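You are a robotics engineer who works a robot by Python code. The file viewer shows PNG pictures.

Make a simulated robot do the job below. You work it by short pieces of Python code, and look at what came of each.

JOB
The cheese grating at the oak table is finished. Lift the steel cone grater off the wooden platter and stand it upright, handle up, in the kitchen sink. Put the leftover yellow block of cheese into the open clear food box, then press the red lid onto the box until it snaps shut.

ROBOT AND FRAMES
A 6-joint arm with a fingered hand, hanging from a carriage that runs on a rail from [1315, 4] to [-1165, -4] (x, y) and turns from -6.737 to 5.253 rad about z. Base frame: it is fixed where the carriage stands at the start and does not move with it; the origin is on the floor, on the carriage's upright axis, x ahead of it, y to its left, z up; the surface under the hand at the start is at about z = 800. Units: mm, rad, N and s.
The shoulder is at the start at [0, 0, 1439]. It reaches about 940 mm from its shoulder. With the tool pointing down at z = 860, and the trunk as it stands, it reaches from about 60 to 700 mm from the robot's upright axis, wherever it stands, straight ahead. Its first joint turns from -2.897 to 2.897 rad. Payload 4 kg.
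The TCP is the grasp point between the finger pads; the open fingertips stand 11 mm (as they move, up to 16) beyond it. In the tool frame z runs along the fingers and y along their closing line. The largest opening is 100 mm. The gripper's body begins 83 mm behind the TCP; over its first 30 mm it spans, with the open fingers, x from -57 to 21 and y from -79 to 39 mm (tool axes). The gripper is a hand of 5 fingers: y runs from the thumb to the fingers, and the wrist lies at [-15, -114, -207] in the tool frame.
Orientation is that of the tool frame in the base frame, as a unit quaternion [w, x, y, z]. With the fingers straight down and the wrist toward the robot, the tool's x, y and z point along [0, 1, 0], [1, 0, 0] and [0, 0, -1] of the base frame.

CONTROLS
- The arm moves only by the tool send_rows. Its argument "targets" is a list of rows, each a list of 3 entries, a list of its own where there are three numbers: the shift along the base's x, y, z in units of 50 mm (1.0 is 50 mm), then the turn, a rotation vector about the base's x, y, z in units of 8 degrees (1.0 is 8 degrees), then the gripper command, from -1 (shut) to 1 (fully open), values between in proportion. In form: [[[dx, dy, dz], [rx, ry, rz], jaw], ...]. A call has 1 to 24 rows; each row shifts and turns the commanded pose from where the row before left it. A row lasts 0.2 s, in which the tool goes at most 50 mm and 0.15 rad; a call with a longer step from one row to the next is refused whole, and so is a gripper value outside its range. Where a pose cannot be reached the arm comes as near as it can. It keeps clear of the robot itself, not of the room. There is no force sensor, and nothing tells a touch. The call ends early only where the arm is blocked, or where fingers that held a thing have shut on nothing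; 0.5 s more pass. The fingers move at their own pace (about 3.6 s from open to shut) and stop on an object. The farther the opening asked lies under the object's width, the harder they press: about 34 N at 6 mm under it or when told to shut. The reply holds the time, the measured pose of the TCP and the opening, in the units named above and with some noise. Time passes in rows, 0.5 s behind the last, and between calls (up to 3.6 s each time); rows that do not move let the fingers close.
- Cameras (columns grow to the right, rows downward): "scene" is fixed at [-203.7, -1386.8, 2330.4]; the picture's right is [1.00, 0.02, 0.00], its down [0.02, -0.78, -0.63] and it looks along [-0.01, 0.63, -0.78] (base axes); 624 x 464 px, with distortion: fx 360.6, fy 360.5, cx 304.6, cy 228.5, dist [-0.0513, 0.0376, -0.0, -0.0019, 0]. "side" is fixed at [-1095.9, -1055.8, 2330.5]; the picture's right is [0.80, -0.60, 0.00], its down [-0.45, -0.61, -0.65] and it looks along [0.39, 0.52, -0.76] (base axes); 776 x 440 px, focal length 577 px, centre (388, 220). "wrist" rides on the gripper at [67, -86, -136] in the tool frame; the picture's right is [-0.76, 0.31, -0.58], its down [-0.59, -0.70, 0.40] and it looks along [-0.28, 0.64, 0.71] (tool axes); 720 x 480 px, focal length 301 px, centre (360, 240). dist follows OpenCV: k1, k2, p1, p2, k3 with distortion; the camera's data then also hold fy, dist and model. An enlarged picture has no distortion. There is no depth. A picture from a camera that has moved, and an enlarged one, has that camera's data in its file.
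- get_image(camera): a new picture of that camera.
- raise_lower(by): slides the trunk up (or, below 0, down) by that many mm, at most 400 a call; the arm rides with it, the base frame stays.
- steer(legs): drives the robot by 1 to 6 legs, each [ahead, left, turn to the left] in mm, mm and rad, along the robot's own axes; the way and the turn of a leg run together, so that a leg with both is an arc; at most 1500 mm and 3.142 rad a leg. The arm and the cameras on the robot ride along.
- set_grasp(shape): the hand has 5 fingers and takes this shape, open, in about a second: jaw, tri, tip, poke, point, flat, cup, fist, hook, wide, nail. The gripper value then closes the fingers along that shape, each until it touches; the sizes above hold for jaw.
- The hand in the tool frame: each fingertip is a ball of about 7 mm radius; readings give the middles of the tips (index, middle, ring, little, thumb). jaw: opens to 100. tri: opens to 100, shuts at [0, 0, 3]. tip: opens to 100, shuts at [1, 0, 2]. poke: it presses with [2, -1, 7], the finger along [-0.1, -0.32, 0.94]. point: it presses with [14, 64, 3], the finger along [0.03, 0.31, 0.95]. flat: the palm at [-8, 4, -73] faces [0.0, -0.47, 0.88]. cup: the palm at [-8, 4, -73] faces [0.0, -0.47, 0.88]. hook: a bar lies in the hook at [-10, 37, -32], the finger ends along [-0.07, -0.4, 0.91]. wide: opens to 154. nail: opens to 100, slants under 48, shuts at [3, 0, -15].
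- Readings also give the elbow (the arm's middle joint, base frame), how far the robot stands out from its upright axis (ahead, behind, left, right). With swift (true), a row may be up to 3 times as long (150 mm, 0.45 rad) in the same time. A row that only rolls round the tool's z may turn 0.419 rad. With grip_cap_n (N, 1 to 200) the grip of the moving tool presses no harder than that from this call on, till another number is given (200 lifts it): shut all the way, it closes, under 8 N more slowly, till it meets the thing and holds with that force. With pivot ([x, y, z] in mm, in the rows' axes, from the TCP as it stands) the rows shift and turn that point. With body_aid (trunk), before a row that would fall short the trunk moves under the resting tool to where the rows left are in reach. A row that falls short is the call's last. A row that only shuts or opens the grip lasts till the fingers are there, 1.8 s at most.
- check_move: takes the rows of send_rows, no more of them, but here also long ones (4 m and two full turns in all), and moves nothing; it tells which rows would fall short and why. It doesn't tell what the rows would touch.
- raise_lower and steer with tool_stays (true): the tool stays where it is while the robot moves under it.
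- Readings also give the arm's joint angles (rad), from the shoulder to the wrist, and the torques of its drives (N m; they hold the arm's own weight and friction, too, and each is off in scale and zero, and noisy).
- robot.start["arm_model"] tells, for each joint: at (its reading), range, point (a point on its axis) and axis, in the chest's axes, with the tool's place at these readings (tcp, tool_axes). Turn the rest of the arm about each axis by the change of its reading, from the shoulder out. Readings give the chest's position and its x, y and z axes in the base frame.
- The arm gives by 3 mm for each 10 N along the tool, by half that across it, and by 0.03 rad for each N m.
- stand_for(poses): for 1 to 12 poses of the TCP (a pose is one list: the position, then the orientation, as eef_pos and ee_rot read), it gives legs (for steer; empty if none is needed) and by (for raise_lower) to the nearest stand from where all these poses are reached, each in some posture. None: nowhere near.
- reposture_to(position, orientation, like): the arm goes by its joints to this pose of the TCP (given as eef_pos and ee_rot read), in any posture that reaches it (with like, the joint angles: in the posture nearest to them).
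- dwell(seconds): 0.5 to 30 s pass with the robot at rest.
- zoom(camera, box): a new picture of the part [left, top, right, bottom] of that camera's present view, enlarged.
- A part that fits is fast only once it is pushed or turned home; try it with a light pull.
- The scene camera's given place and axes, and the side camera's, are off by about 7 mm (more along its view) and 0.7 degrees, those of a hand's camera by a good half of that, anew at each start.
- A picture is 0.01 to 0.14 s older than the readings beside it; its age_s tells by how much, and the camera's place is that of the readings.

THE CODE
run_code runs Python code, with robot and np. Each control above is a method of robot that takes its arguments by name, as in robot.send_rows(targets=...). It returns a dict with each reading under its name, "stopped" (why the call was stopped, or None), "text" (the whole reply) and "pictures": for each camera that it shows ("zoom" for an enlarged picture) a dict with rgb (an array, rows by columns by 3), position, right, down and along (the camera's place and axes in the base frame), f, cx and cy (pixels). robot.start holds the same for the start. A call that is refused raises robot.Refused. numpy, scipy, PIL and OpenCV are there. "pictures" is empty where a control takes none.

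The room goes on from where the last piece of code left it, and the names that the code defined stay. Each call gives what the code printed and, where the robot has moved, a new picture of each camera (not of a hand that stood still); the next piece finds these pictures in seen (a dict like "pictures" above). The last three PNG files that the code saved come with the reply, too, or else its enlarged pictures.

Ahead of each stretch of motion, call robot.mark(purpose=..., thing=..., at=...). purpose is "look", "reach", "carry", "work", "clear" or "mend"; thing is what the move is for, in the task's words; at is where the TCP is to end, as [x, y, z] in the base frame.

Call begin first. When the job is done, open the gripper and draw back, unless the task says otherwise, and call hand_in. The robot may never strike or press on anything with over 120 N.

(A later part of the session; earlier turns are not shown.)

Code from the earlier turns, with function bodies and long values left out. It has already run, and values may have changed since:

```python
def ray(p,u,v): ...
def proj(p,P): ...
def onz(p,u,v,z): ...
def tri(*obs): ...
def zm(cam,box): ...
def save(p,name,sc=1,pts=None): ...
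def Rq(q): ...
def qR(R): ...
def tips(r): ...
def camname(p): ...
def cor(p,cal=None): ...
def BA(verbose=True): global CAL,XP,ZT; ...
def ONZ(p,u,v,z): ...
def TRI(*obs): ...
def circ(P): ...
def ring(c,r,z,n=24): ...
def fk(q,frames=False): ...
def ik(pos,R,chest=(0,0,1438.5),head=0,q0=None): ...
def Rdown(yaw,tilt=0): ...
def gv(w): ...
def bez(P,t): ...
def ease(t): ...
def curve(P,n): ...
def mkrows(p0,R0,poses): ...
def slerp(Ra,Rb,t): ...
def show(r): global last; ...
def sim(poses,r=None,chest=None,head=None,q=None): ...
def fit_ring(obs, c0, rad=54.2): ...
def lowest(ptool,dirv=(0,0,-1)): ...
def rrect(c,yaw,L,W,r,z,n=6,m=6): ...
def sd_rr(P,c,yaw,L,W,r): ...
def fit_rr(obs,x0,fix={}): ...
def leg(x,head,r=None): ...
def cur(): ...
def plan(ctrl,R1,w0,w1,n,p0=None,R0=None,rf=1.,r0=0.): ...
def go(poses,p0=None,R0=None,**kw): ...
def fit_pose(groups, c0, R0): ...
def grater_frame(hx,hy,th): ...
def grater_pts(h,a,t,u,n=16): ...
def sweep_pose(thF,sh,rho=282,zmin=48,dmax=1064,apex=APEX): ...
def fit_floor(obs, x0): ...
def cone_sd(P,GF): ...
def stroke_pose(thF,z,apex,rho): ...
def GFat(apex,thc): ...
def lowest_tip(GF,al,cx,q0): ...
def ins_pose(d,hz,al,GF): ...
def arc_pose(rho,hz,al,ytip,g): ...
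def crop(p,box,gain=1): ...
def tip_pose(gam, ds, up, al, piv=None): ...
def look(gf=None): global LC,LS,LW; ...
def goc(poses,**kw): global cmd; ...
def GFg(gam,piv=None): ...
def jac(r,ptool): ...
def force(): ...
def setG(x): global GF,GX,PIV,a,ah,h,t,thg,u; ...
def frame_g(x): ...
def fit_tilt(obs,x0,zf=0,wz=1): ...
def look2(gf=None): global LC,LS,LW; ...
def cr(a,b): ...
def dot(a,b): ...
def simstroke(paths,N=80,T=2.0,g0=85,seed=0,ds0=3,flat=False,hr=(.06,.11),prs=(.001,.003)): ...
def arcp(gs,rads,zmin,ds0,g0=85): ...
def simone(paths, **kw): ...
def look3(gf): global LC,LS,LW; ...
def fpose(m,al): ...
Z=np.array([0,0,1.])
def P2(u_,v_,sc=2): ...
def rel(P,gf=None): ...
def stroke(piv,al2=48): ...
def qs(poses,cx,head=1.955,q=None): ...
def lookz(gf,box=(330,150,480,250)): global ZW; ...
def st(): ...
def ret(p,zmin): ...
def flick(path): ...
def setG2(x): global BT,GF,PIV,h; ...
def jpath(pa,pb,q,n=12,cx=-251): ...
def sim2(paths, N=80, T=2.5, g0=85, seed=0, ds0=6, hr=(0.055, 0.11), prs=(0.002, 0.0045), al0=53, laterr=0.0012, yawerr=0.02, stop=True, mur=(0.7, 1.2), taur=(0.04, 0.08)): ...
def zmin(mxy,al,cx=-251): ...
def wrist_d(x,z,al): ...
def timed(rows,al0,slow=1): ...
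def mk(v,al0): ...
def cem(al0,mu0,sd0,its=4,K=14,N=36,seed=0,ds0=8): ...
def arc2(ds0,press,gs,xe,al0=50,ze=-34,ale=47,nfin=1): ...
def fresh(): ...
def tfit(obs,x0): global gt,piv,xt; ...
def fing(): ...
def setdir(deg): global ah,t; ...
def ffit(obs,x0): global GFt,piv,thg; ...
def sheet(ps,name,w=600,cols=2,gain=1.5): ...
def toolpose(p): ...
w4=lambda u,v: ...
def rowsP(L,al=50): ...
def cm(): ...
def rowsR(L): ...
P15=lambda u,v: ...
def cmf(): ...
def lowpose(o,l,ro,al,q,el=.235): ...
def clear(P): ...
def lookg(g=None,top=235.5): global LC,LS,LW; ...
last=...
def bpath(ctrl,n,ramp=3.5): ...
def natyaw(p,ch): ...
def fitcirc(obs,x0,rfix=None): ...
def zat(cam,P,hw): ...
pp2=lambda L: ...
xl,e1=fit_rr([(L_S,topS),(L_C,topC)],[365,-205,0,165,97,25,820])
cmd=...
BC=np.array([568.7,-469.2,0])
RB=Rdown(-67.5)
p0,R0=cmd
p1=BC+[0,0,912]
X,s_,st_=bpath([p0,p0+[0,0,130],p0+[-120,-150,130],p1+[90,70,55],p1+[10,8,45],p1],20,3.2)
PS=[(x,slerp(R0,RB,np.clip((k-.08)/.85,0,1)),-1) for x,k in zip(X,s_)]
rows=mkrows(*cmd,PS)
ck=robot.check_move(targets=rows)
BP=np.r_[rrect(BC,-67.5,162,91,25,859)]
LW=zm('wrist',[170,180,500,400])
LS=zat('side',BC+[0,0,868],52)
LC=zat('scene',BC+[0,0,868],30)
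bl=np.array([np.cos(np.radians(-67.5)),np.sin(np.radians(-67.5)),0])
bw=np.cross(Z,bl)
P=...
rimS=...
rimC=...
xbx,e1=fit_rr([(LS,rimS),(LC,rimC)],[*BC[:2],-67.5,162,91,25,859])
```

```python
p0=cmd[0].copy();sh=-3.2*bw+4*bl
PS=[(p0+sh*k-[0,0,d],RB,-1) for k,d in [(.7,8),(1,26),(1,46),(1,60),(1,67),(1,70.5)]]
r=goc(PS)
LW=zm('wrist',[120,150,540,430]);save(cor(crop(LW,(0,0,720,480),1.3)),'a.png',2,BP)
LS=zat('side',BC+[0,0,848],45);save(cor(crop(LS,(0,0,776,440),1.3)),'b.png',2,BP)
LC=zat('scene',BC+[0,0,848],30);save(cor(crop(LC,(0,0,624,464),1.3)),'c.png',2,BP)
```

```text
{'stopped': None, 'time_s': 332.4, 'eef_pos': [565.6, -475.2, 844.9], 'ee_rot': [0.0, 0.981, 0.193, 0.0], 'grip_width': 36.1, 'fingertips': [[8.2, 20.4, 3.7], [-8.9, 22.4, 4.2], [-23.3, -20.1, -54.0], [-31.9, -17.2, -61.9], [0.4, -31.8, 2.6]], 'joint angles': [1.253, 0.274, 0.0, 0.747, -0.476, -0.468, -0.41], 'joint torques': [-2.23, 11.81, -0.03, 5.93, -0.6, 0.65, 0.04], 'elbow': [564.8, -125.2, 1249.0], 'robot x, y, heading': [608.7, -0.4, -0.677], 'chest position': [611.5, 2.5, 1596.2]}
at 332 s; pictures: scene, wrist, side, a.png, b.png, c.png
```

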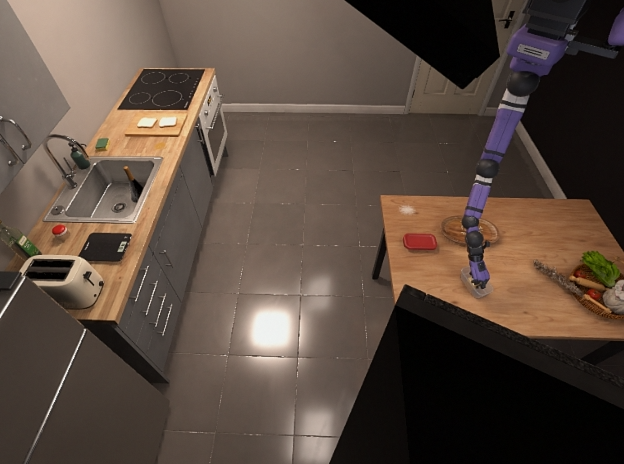

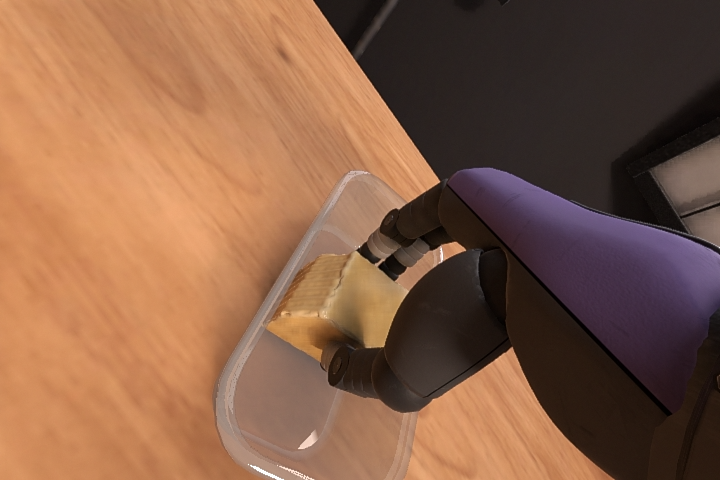

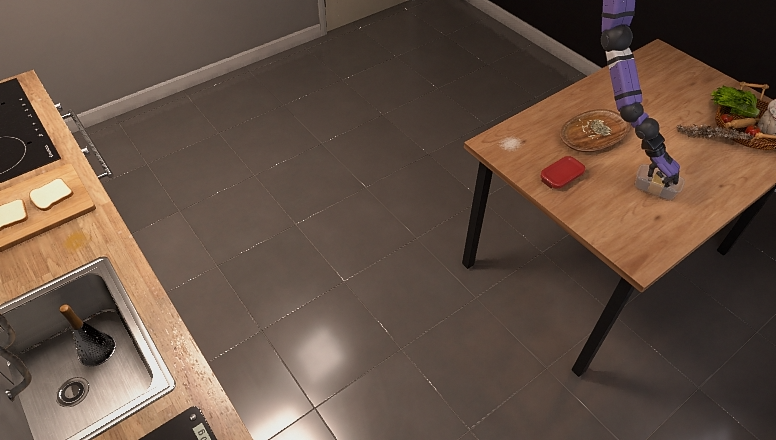

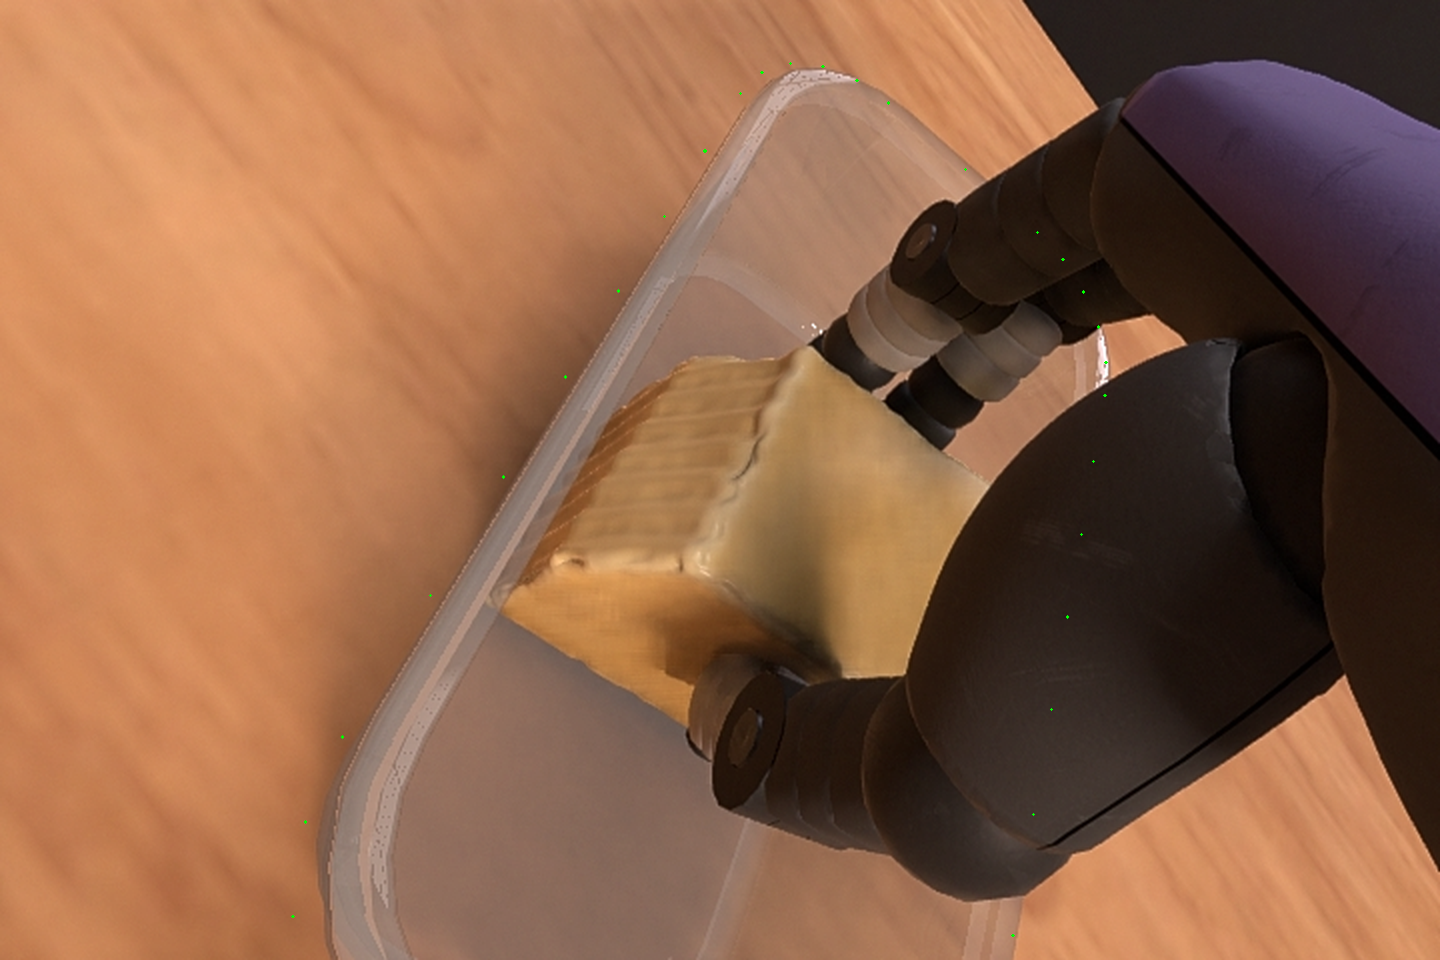

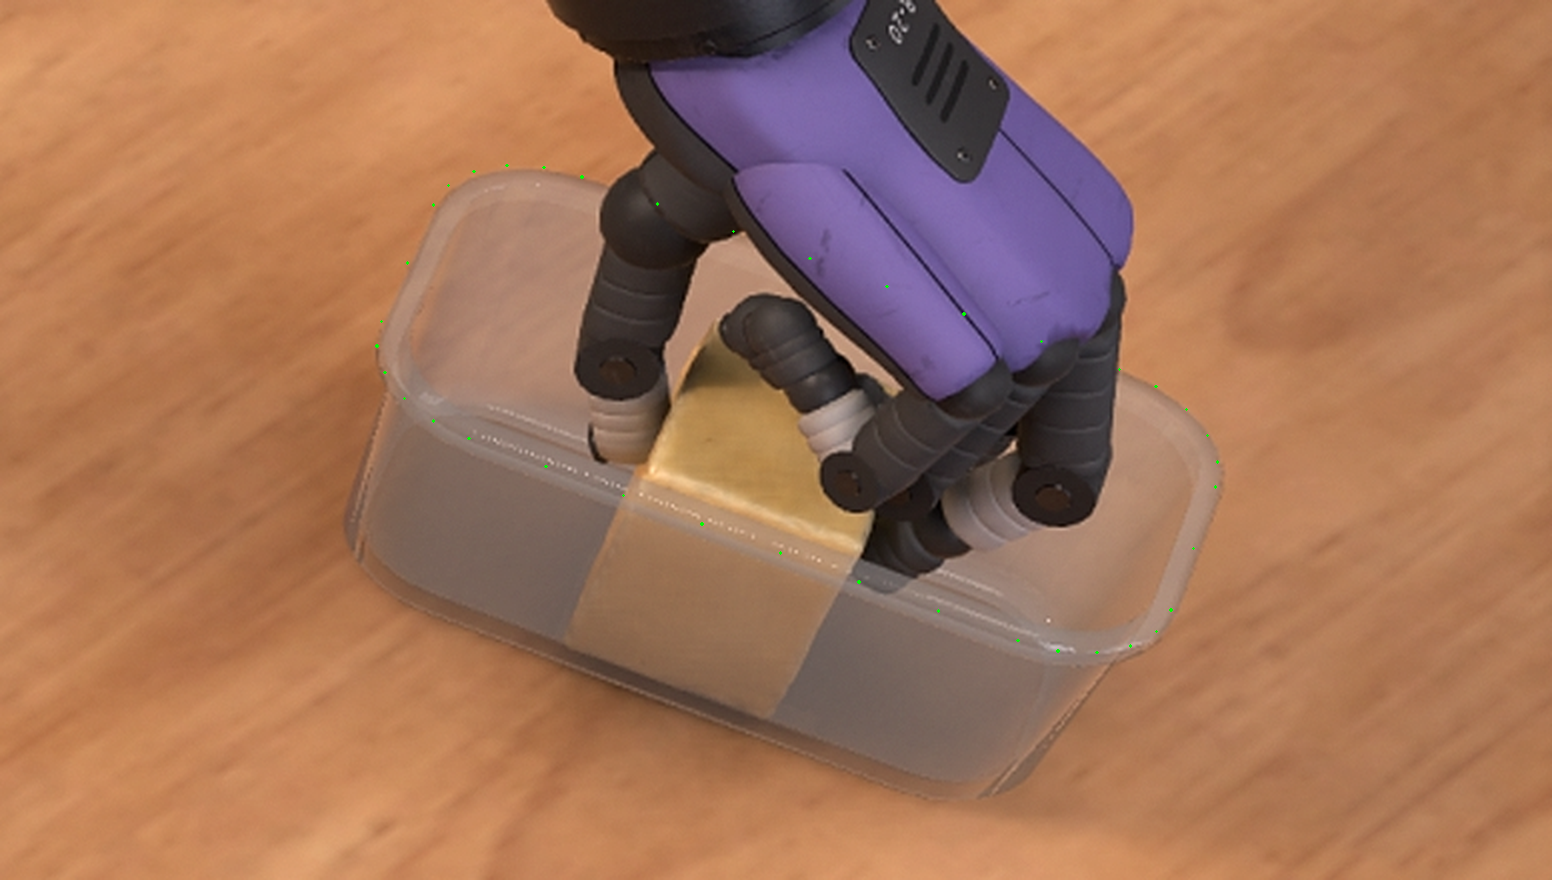

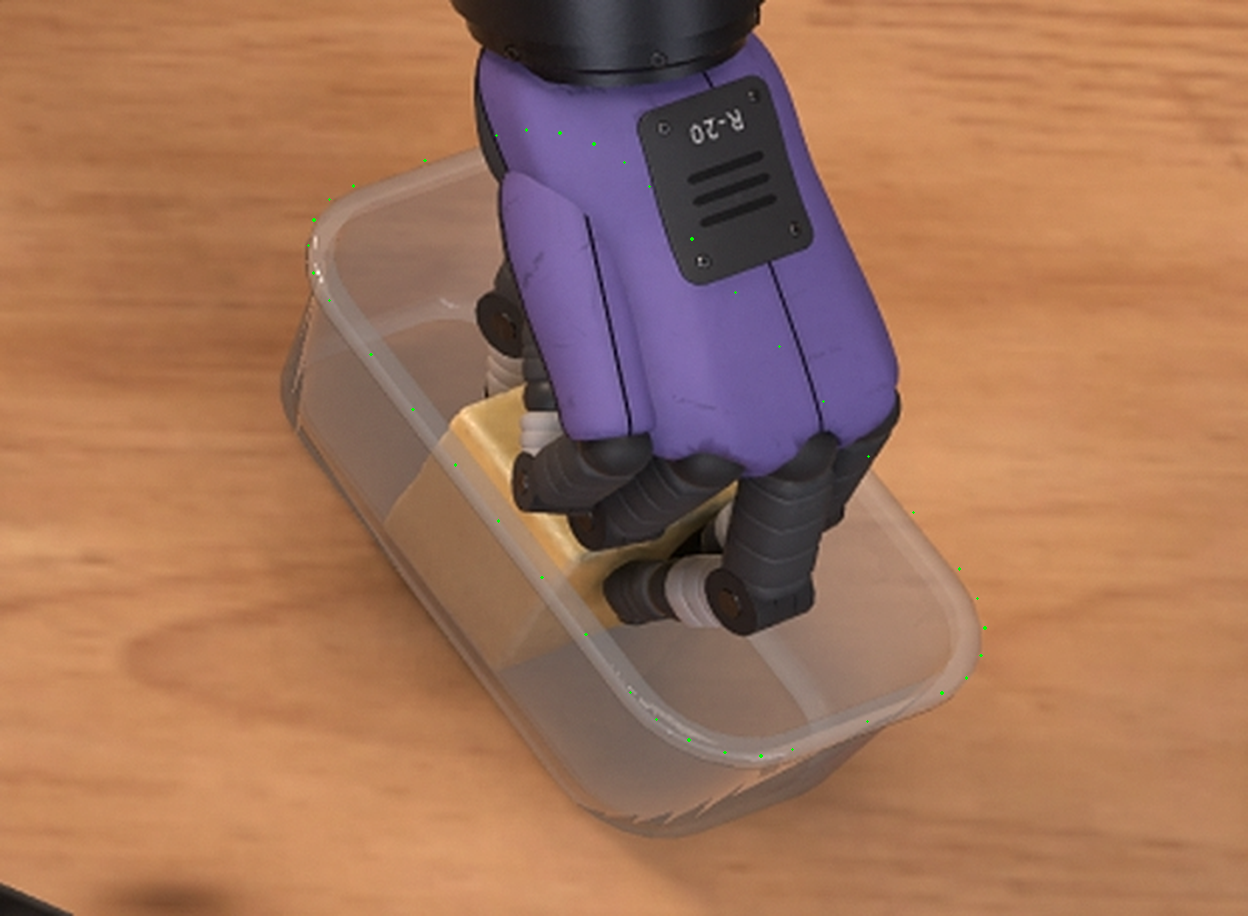

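```python
LID=np.array([346.8,-218.5,0]);RL=Rdown(-89.8);p0,R0=cmd
p1=LID+RL.apply([5,0,0])+[0,0,885]
X,s_,st_=bpath([p0+[0,0,2],p0+[0,0,90],p0+[-20,25,90],p1+[50,-60,45],p1],12,2.5)
PS=[(x,slerp(R0,RL,np.clip((k-.15)/.85,0,1)),gv(54 if k<.15 else 100)) for x,k in zip(X,s_)]
print([x.round() for x in X[:4]],st_)
robot.mark(purpose='clear',thing='yellow block of cheese',at=PS[2][0].tolist())
r=goc([(p0,R0,gv(54))])
robot.mark(purpose='reach',thing='red lid',at=(LID+[5,0,820]).tolist())
if r['grip_width']>48:
    r=goc(PS)
    if not r['stopped']: r=robot.set_grasp(shape='wide');show(r)
LP=np.r_[rrect(LID,.2,167.4,95.8,26,824.3),rrect(LID,.2,167.4,95.8,26,808)]
LW=robot.get_image(camera='wrist')['pictures']['wrist'];save(cor(crop(LW,(0,0,720,480),1.3)),'a.png',2,LP)
LS=zat('side',BC+[0,0,835],40);save(cor(crop(LS,(0,0,776,440),1.3)),'b.png',2,BP)
LC=zat('scene',BC+[0,0,835],28);save(cor(crop(LC,(0,0,624,464),1.3)),'c.png',2,BP)
```

```text
[array([ 567., -474.,  858.]), array([ 563., -469.,  887.]), array([ 545., -448.,  912.]), array([ 522., -420.,  920.])] 37.35312797956977
{'stopped': None, 'time_s': 333.9, 'eef_pos': [566.3, -475.4, 843.2], 'ee_rot': [0.0, 0.981, 0.193, 0.0], 'grip_width': 55.4, 'fingertips': [[8.9, 33.8, 3.9], [-9.0, 34.1, 3.7], [-23.1, -18.5, -44.5], [-33.2, -16.2, -51.0], [0.2, -35.8, 2.4]], 'joint angles': [1.253, 0.278, 0.0, 0.74, -0.475, -0.463, -0.412], 'joint torques': [-2.08, 11.36, -0.24, 5.2, -0.65, 0.64, 0.02], 'elbow': [562.4, -126.1, 1249.2], 'robot x, y, heading': [608.7, -0.4, -0.677], 'chest position': [611.4, 2.4, 1596.2]}
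{'stopped': None, 'time_s': 336.8, 'eef_pos': [350.4, -219.7, 885.4], 'ee_rot': [0.001, 1.0, 0.003, 0.001], 'grip_width': 99.8, 'fingertips': [[9.7, 54.9, -0.1], [-8.4, 56.8, 4.5], [-24.1, -17.0, -41.0], [-33.2, -15.9, -49.4], [0.3, -57.9, 3.4]], 'joint angles': [2.328, -0.017, 0.0, 1.244, -1.054, -0.812, -0.503], 'joint torques': [-2.56, 5.54, -0.08, 5.12, -0.65, 0.48, 0.07], 'elbow': [581.3, -2.0, 1224.6], 'robot x, y, heading': [608.7, -0.4, -0.677], 'chest position': [611.4, 2.4, 1596.2]}
{'stopped': None, 'time_s': 337.7, 'eef_pos': [350.5, -219.7, 885.4], 'ee_rot': [0.001, 1.0, -0.001, 0.002], 'grip_width': 150.9, 'fingertips': [[5.6, 82.9, -18.9], [-11.1, 81.0, -14.4], [-29.4, 74.8, -13.1], [-47.9, 68.1, -31.5], [-1.1, -84.6, -13.7]], 'joint angles': [2.325, -0.021, 0.0, 1.25, -1.047, -0.81, -0.499], 'joint torques': [-1.93, 5.29, -0.55, 5.16, -0.79, 0.74, -0.07], 'elbow': [581.8, -2.8, 1223.7], 'robot x, y, heading': [608.7, -0.4, -0.677], 'chest position': [611.4, 2.4, 1596.2]}
at 338 s; pictures: scene, wrist, side, a.png, b.png, c.png
```

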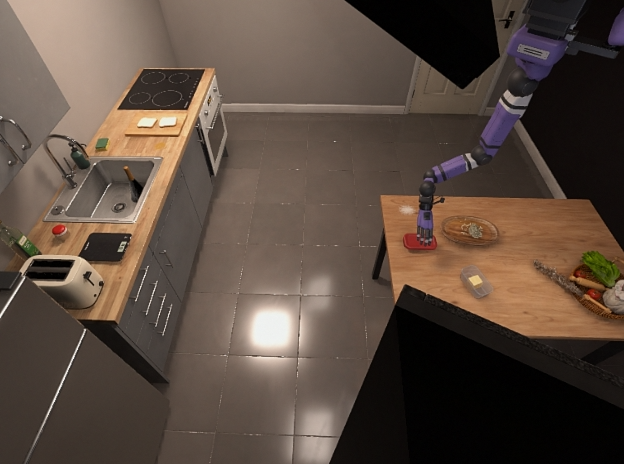

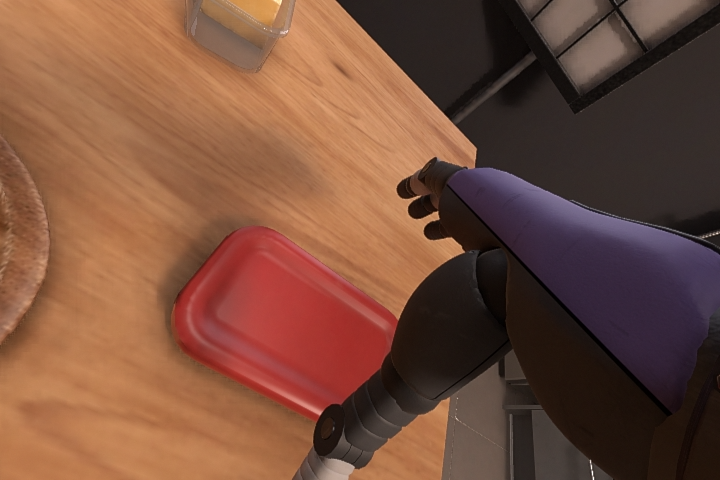

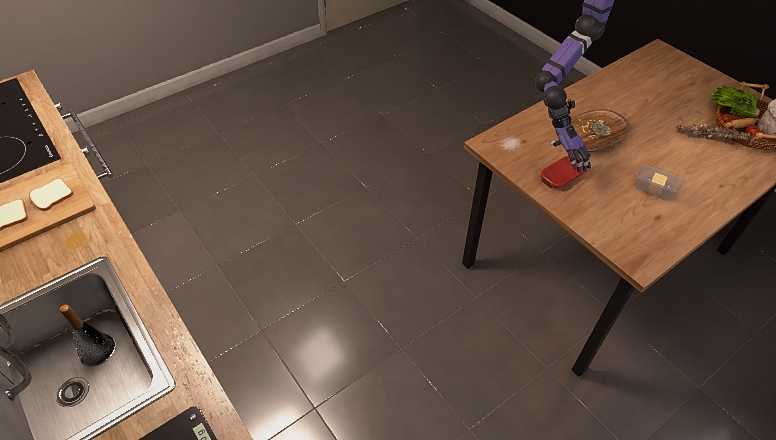

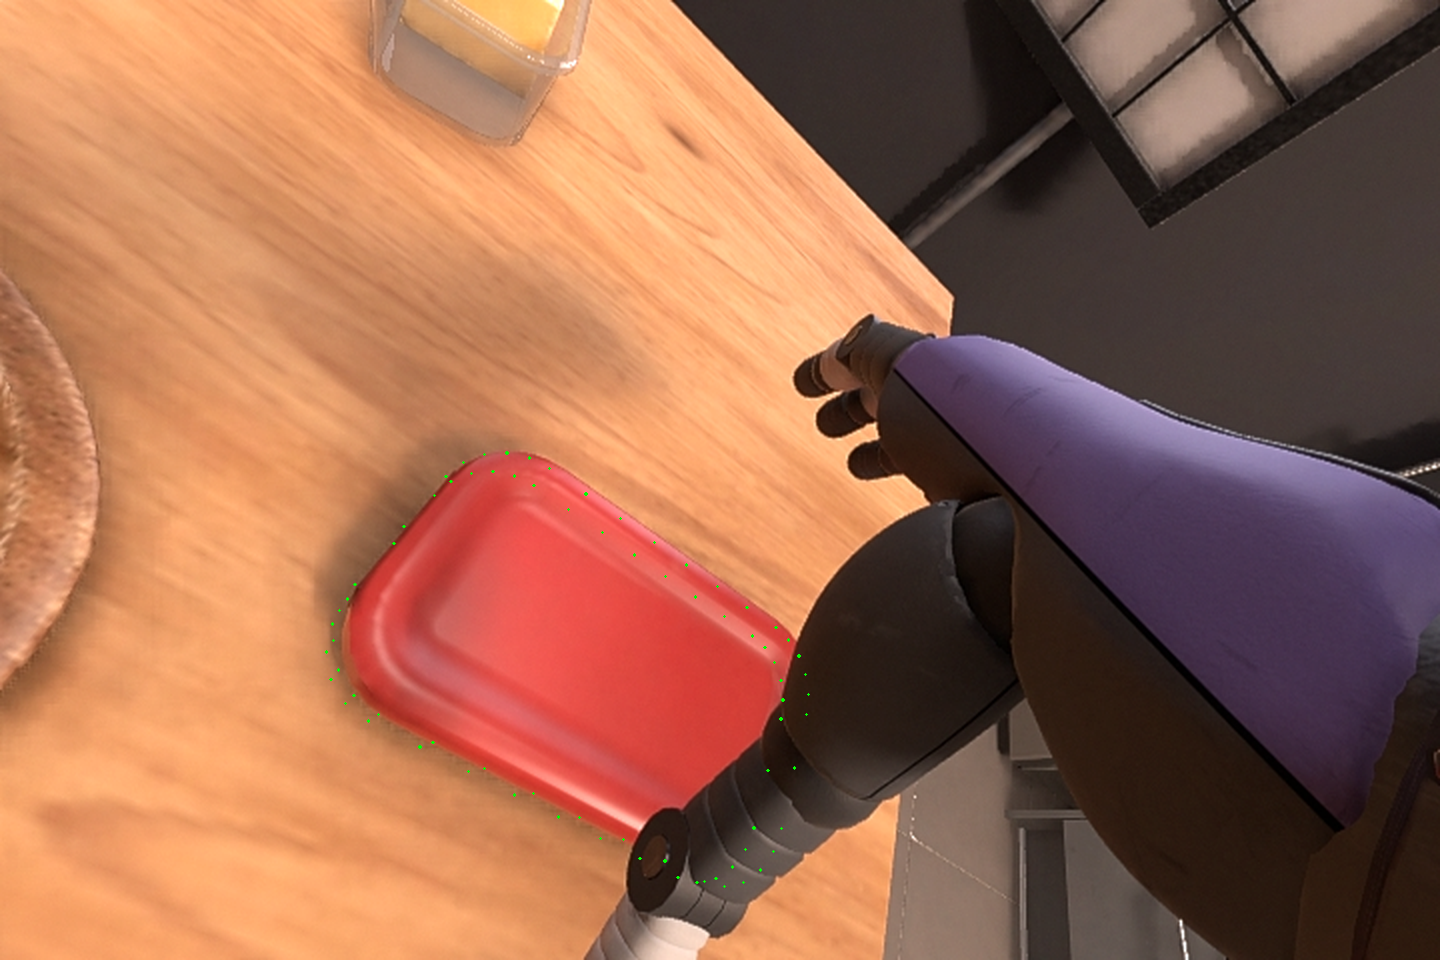

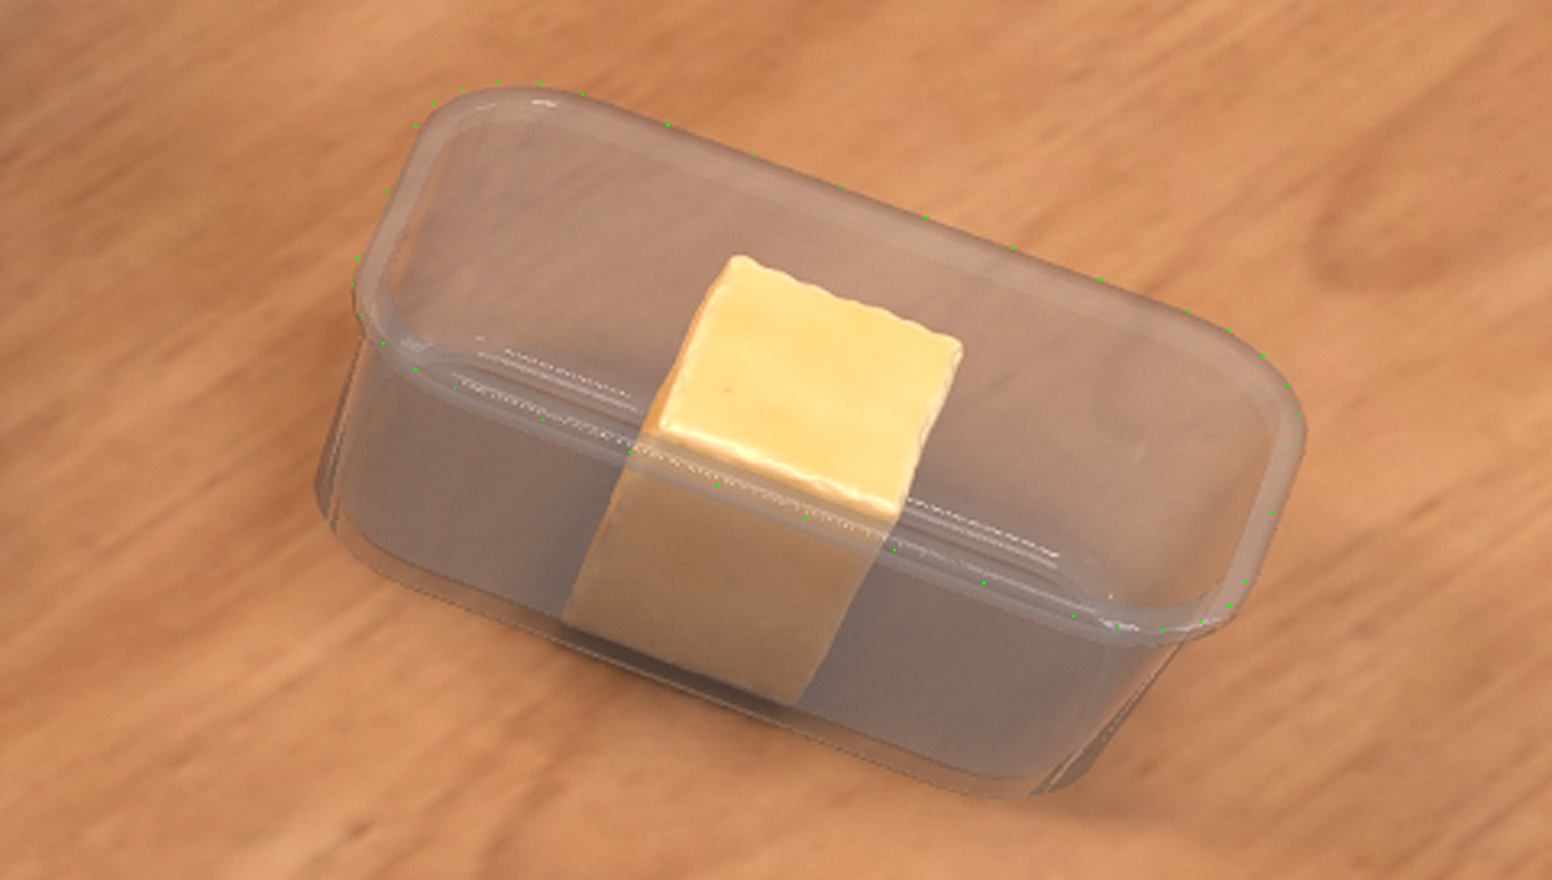

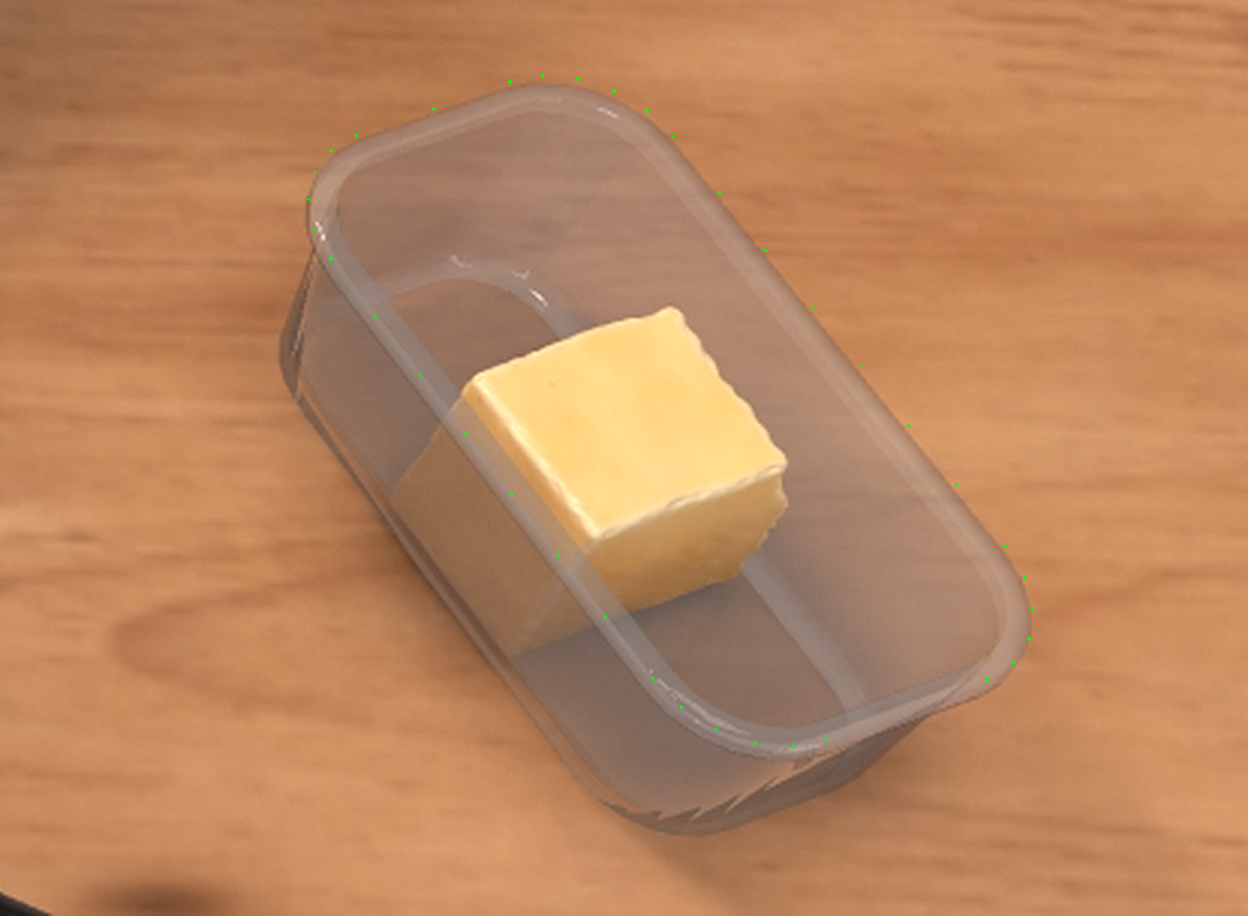

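```python
rimS=pp2([(355,290),(368,247),(395,185),(422,127),(450,100),(505,87),(580,93),(680,128),(850,189),(1020,251),(1180,309),(1250,346),(1292,390),(1307,432),(1298,470),(1270,540),(1243,602),(1210,633),(1150,645),(1080,628),(980,592),(800,523),(630,459),(460,395),(400,363),(366,325)])
rimC=pp2([(308,207),(318,172),(350,145),(435,113),(510,89),(550,84),(600,92),(645,116),(720,199),(812,315),(905,430),(1000,549),(1025,592),(1030,630),(1017,668),(985,692),(900,724),(830,751),(790,759),(740,750),(690,724),(650,682),(558,559),(465,440),(375,320),(322,252)])
xbx,e1=fit_rr([(LS,rimS),(LC,rimC)],xbx);print(xbx,e1);BS1,BC1=LS,LC
for k,a1,a2 in [('A',(738,258),(672,309)),('B',(960,344),(785,463)),('C',(897,515),(593,540)),('D',(660,429),(473,379))]:
    print(k,TRI((LS,*P2(*a1)),(LC,*P2(*a2))))
lw=pp2([(349,640),(356,598),(400,540),(447,482),(480,458),(515,451),(550,462),(620,512),(700,567),(775,619),(797,643),(360,678),(390,714),(450,748),(540,795),(625,839)])
print(fit_rr([(LW,lw)],xl,{3:167.4,4:95.8,5:26}),fit_rr([(LW,lw)],xl,{3:167.4,4:95.8,5:26,6:823.5}))
```

```text
[ 568.708 -470.884  -67.989  162.898   91.991   25.767  858.297] 1.19
A (array([ 577.92 , -444.374,  857.199]), [0.2, 0.2])
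B (array([ 591.504, -483.339,  857.82 ]), [0.2, 0.2])
C (array([ 545.538, -503.255,  856.928]), [0.3, 0.3])
D (array([ 530.53 , -462.84 ,  855.581]), [0.1, 0.1])
(array([ 344.588, -219.063,   -0.154,  167.4  ,   95.8  ,   26.001,  827.298]), 1.23) (array([ 344.955, -220.93 ,    0.513,  167.4  ,   95.805,   26.   ,  823.503]), 2.05)
at 338 s; pictures: none, as the robot has not moved
```

```python
gw_=lambda w:float(np.clip(w/77-1,-1,1))
tg=np.array([351.4,-218.6,818.2]);p0=cmd[0].copy()
PS=[(p0+(tg-p0)*k,RL,gw_(116)) for k in (.16,.45,.74,.92,1)]
r=goc(PS+[(tg,RL,-1),(tg,RL,-1)],grip_cap_n=10)
LW=robot.get_image(camera='wrist')['pictures']['wrist'];save(cor(crop(LW,(0,0,720,480),1.3)),'a.png',2,np.r_[LP,tips(last)])
LS=zat('side',LID+[0,0,830],45);save(cor(crop(LS,(0,0,776,440),1.5)),'b.png',2,np.r_[LP,tips(last)])
LC=zat('scene',LID+[0,0,830],28);save(cor(crop(LC,(0,0,624,464),1.5)),'c.png',2,np.r_[LP,tips(last)])
print(tips(last));rGL=last;WGL=LW
```

```text
{'stopped': None, 'time_s': 340.9, 'eef_pos': [351.0, -219.4, 818.7], 'ee_rot': [0.001, 1.0, -0.001, 0.002], 'grip_width': 94.5, 'fingertips': [[5.8, 50.9, 1.2], [-11.0, 49.8, 4.3], [-28.6, 51.0, 0.0], [-43.2, 47.4, -17.1], [0.9, -57.9, 3.3]], 'joint angles': [2.293, 0.072, 0.0, 0.892, -0.834, -0.641, -0.773], 'joint torques': [-2.43, 6.42, -0.25, 3.95, -0.94, 0.46, -0.01], 'elbow': [549.0, -6.4, 1229.0], 'robot x, y, heading': [608.7, -0.4, -0.677], 'chest position': [611.4, 2.4, 1596.2]}
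[[ 356.703 -270.314  817.625]
 [ 339.918 -269.186  814.455]
 [ 322.298 -270.343  818.687]
 [ 307.637 -266.679  835.722]
 [ 352.029 -161.509  815.288]]
at 341 s; pictures: scene, wrist, side, a.png, b.png, c.png
```

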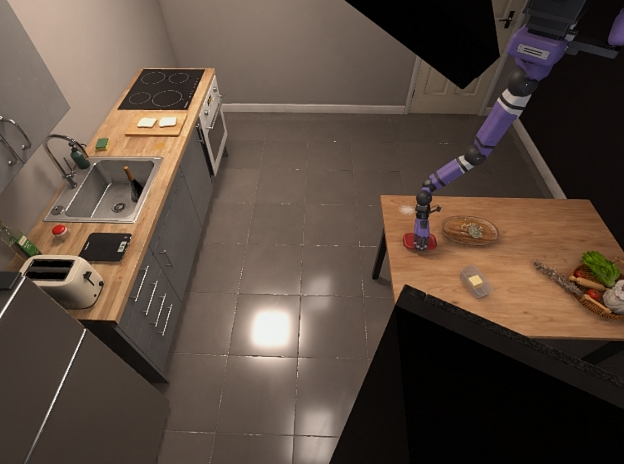

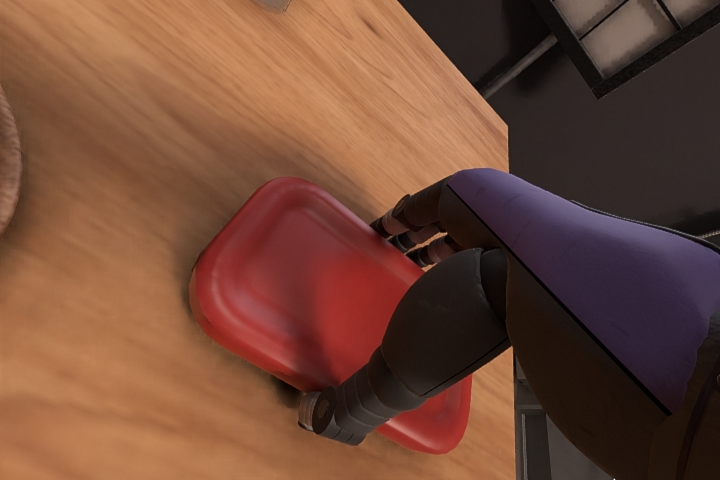

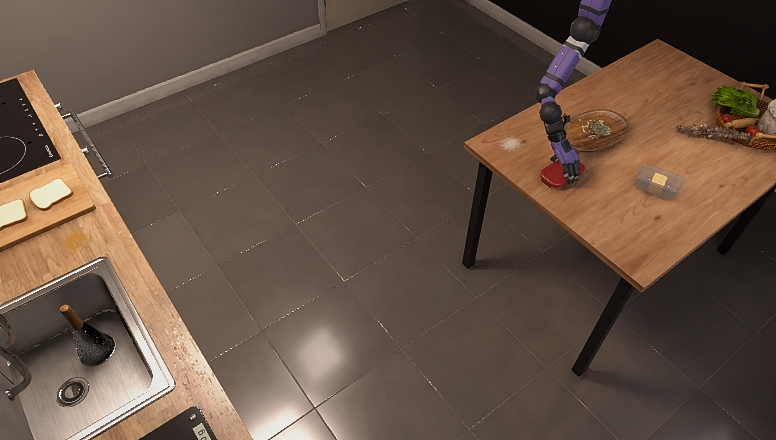

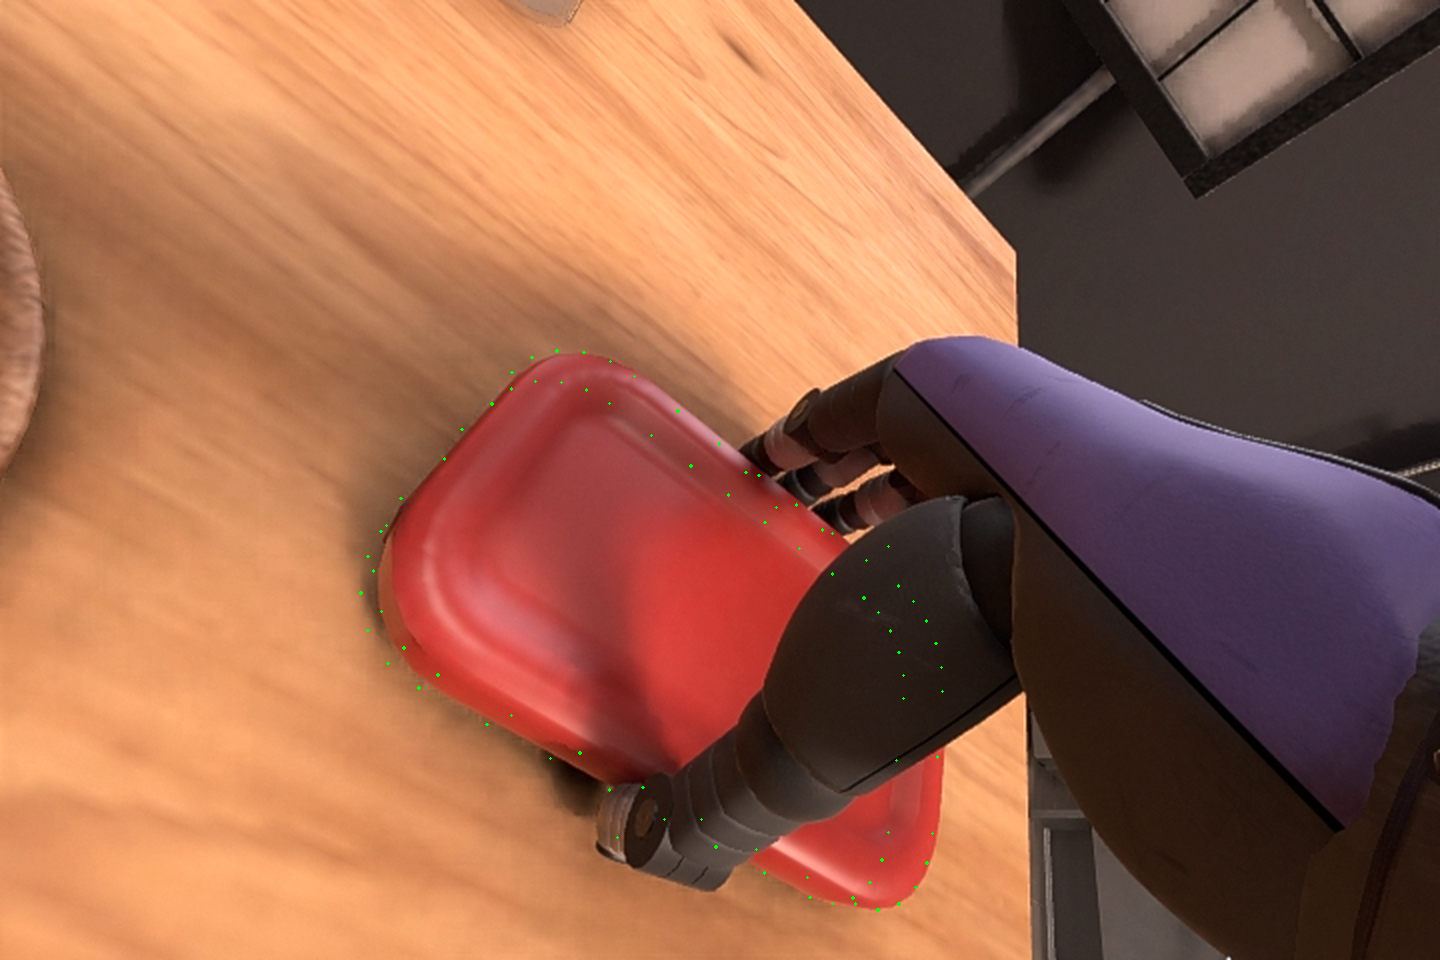

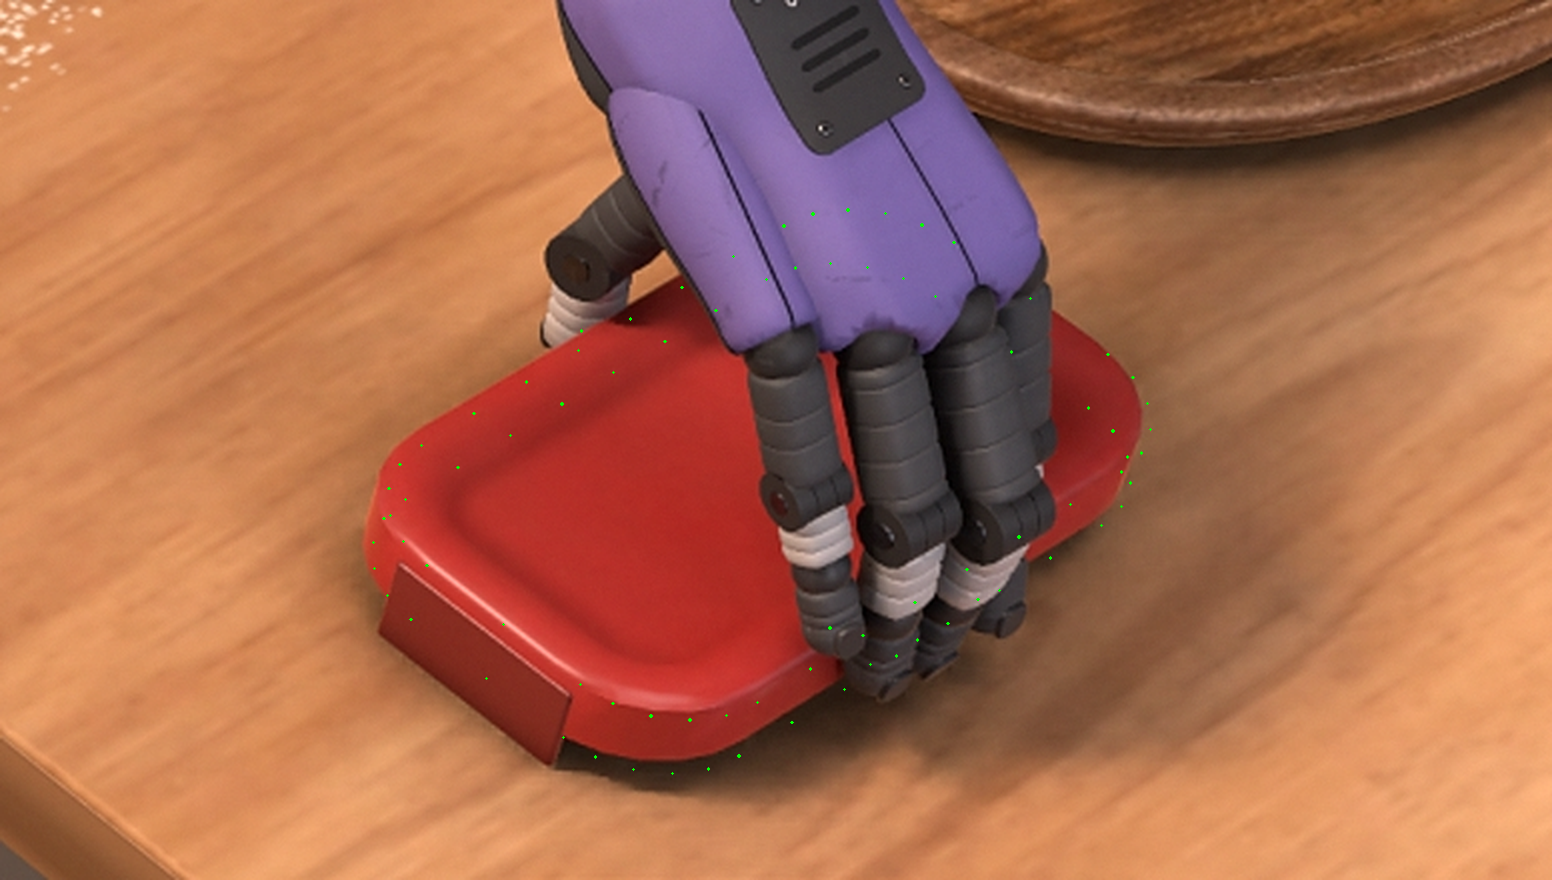

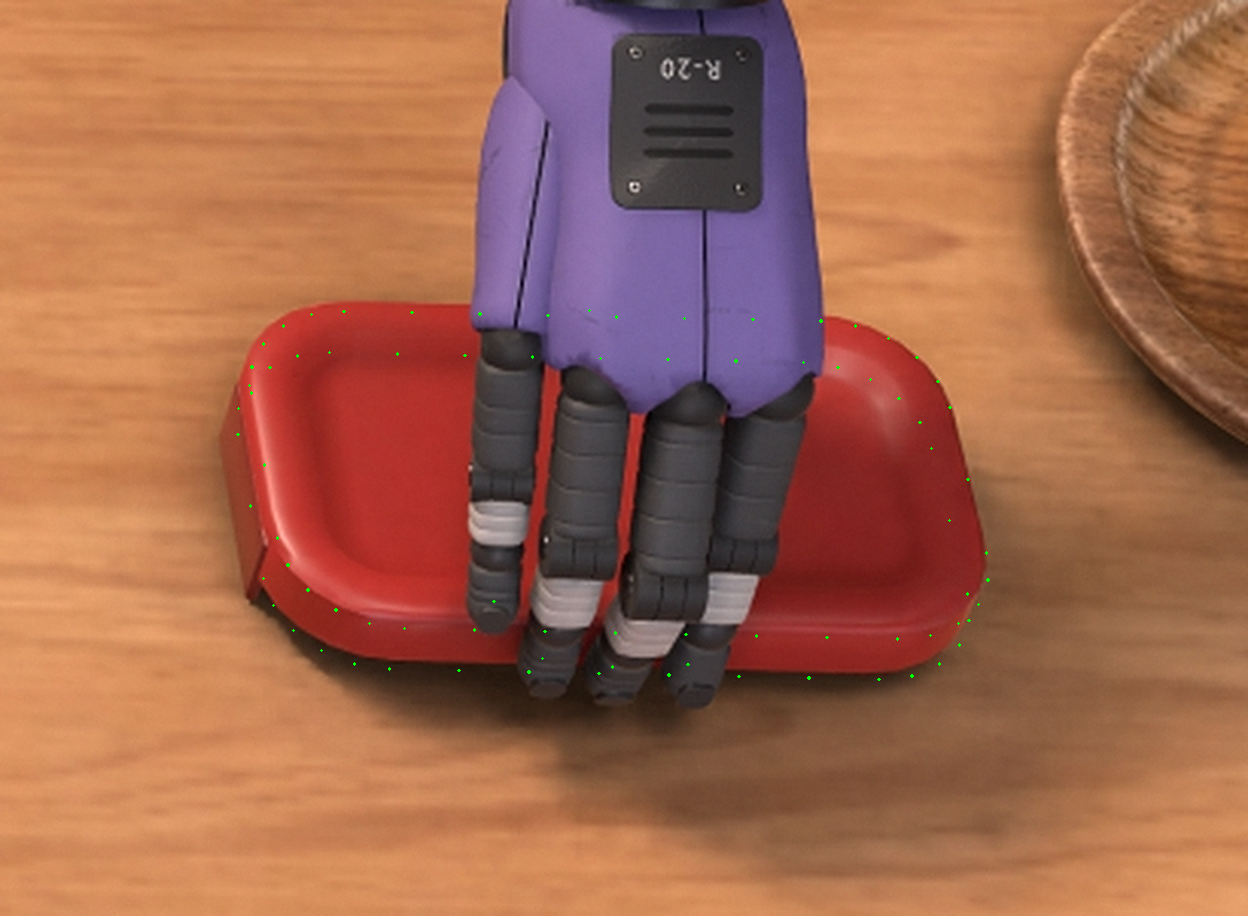

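```python
BC=np.array([568.7,-470.9,0]);BY=-68.0;bl=np.array([np.cos(np.radians(BY)),np.sin(np.radians(BY)),0]);bw=np.cross(Z,bl)
RLB=Rdown(-158.0);p1=BC-RLB.apply([-5,-3.8,0])+[0,0,886];p0,R0=cmd
X,s_,st_=bpath([p0,p0+[0,0,110],p0+[60,-100,110],p1+[-50,40,30],p1],15,3)
PS=[(x,slerp(R0,RLB,np.clip((k-.08)/.9,0,1)),-1) for x,k in zip(X,s_)]
rows=mkrows(*cmd,PS);ck=robot.check_move(targets=rows);print(st_,ck['text'][:60],max(np.linalg.norm(a[1]) for a in rows)*8*np.pi/180);sim(PS[::2]+[(p1-[0,0,30],RLB,-1)])
if 'every row' in ck['text']:
    robot.mark(purpose='carry',thing='red lid',at=(p1-[0,0,28]).tolist())
    r=goc(PS)
def lookl(z=None):
    global LW,LS,LC
    z=cur()[0][2]+5.6 if z is None else z
    pts=np.r_[rrect(BC,BY,167.4,95.8,26,z),rrect(BC,BY,167.4,95.8,26,z-16.3)]
    LW=robot.get_image(camera='wrist')['pictures']['wrist'];LS=zat('side',BC+[0,0,850],45);LC=zat('scene',BC+[0,0,850],30)
    save(cor(crop(LW,(0,0,720,480),1.3)),'a.png',2,pts);save(cor(crop(LS,(0,0,776,440),1.4)),'b.png',2,pts);save(cor(crop(LC,(0,0,624,464),1.4)),'c.png',2,pts)
lookl()
```

```text
30.329146180141326 every row is in reach
fingertips at the last pose, as now be 0.10173628631283209
[ 352. -219.  828.] [ 2.3   0.05  0.    0.96 -0.86 -0.67 -0.74] 0.0 [ 557.   -7. 1227.] [ 336. -105. 1035.]
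[ 361. -234.  875.] [ 2.24 -0.08  0.    1.28 -0.89 -0.75 -0.48] 0.0 [ 602.    0. 1223.] [ 357. -119. 1082.]
[ 390. -276.  906.] [ 1.95 -0.21  0.    1.53 -0.59 -0.73 -0.23] 0.0 [ 646.   22. 1225.] [ 409. -162. 1113.]
[ 426. -323.  915.] [ 1.5  -0.24  0.    1.6  -0.08 -0.72 -0.03] 0.0 [ 641.   45. 1227.] [ 468. -216. 1122.]
[ 464. -370.  915.] [ 1.08 -0.15  0.    1.52  0.42 -0.74  0.14] 0.0 [ 615.   22. 1224.] [ 527. -274. 1122.]
[ 504. -416.  909.] [ 0.81  0.02  0.    1.31  0.78 -0.77  0.29] 0.0 [ 615.  -43. 1226.] [ 585. -334. 1116.]
[ 546. -458.  896.] [ 0.66  0.26  0.    0.93  0.95 -0.77  0.52] 0.0 [ 642. -126. 1247.] [ 641. -394. 1103.]
[ 567. -477.  886.] [ 0.61  0.41  0.    0.65  0.93 -0.73  0.71] 0.0 [ 661. -172. 1270.] [ 667. -420. 1093.]
[ 567. -477.  856.] [ 0.63  0.56  0.    0.25  0.78 -0.55  0.94] 0.0 [ 670. -218. 1301.] [ 667. -420. 1063.]
{'stopped': None, 'time_s': 344.4, 'eef_pos': [566.6, -477.4, 887.4], 'ee_rot': [-0.001, 0.829, -0.559, -0.002], 'grip_width': 98.0, 'fingertips': [[5.8, 50.9, 1.2], [-11.0, 49.8, 4.3], [-27.4, 50.2, 0.5], [-42.7, 46.7, -16.6], [0.9, -57.9, 3.3]], 'joint angles': [0.614, 0.405, 0.0, 0.66, 0.939, -0.731, 0.698], 'joint torques': [-1.87, 13.28, -0.01, 5.02, 0.69, 0.51, -0.04], 'elbow': [659.8, -174.1, 1268.3], 'robot x, y, heading': [608.7, -0.4, -0.677], 'chest position': [611.4, 2.5, 1596.2]}
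at 344 s; pictures: scene, wrist, side, a.png, b.png, c.png
```

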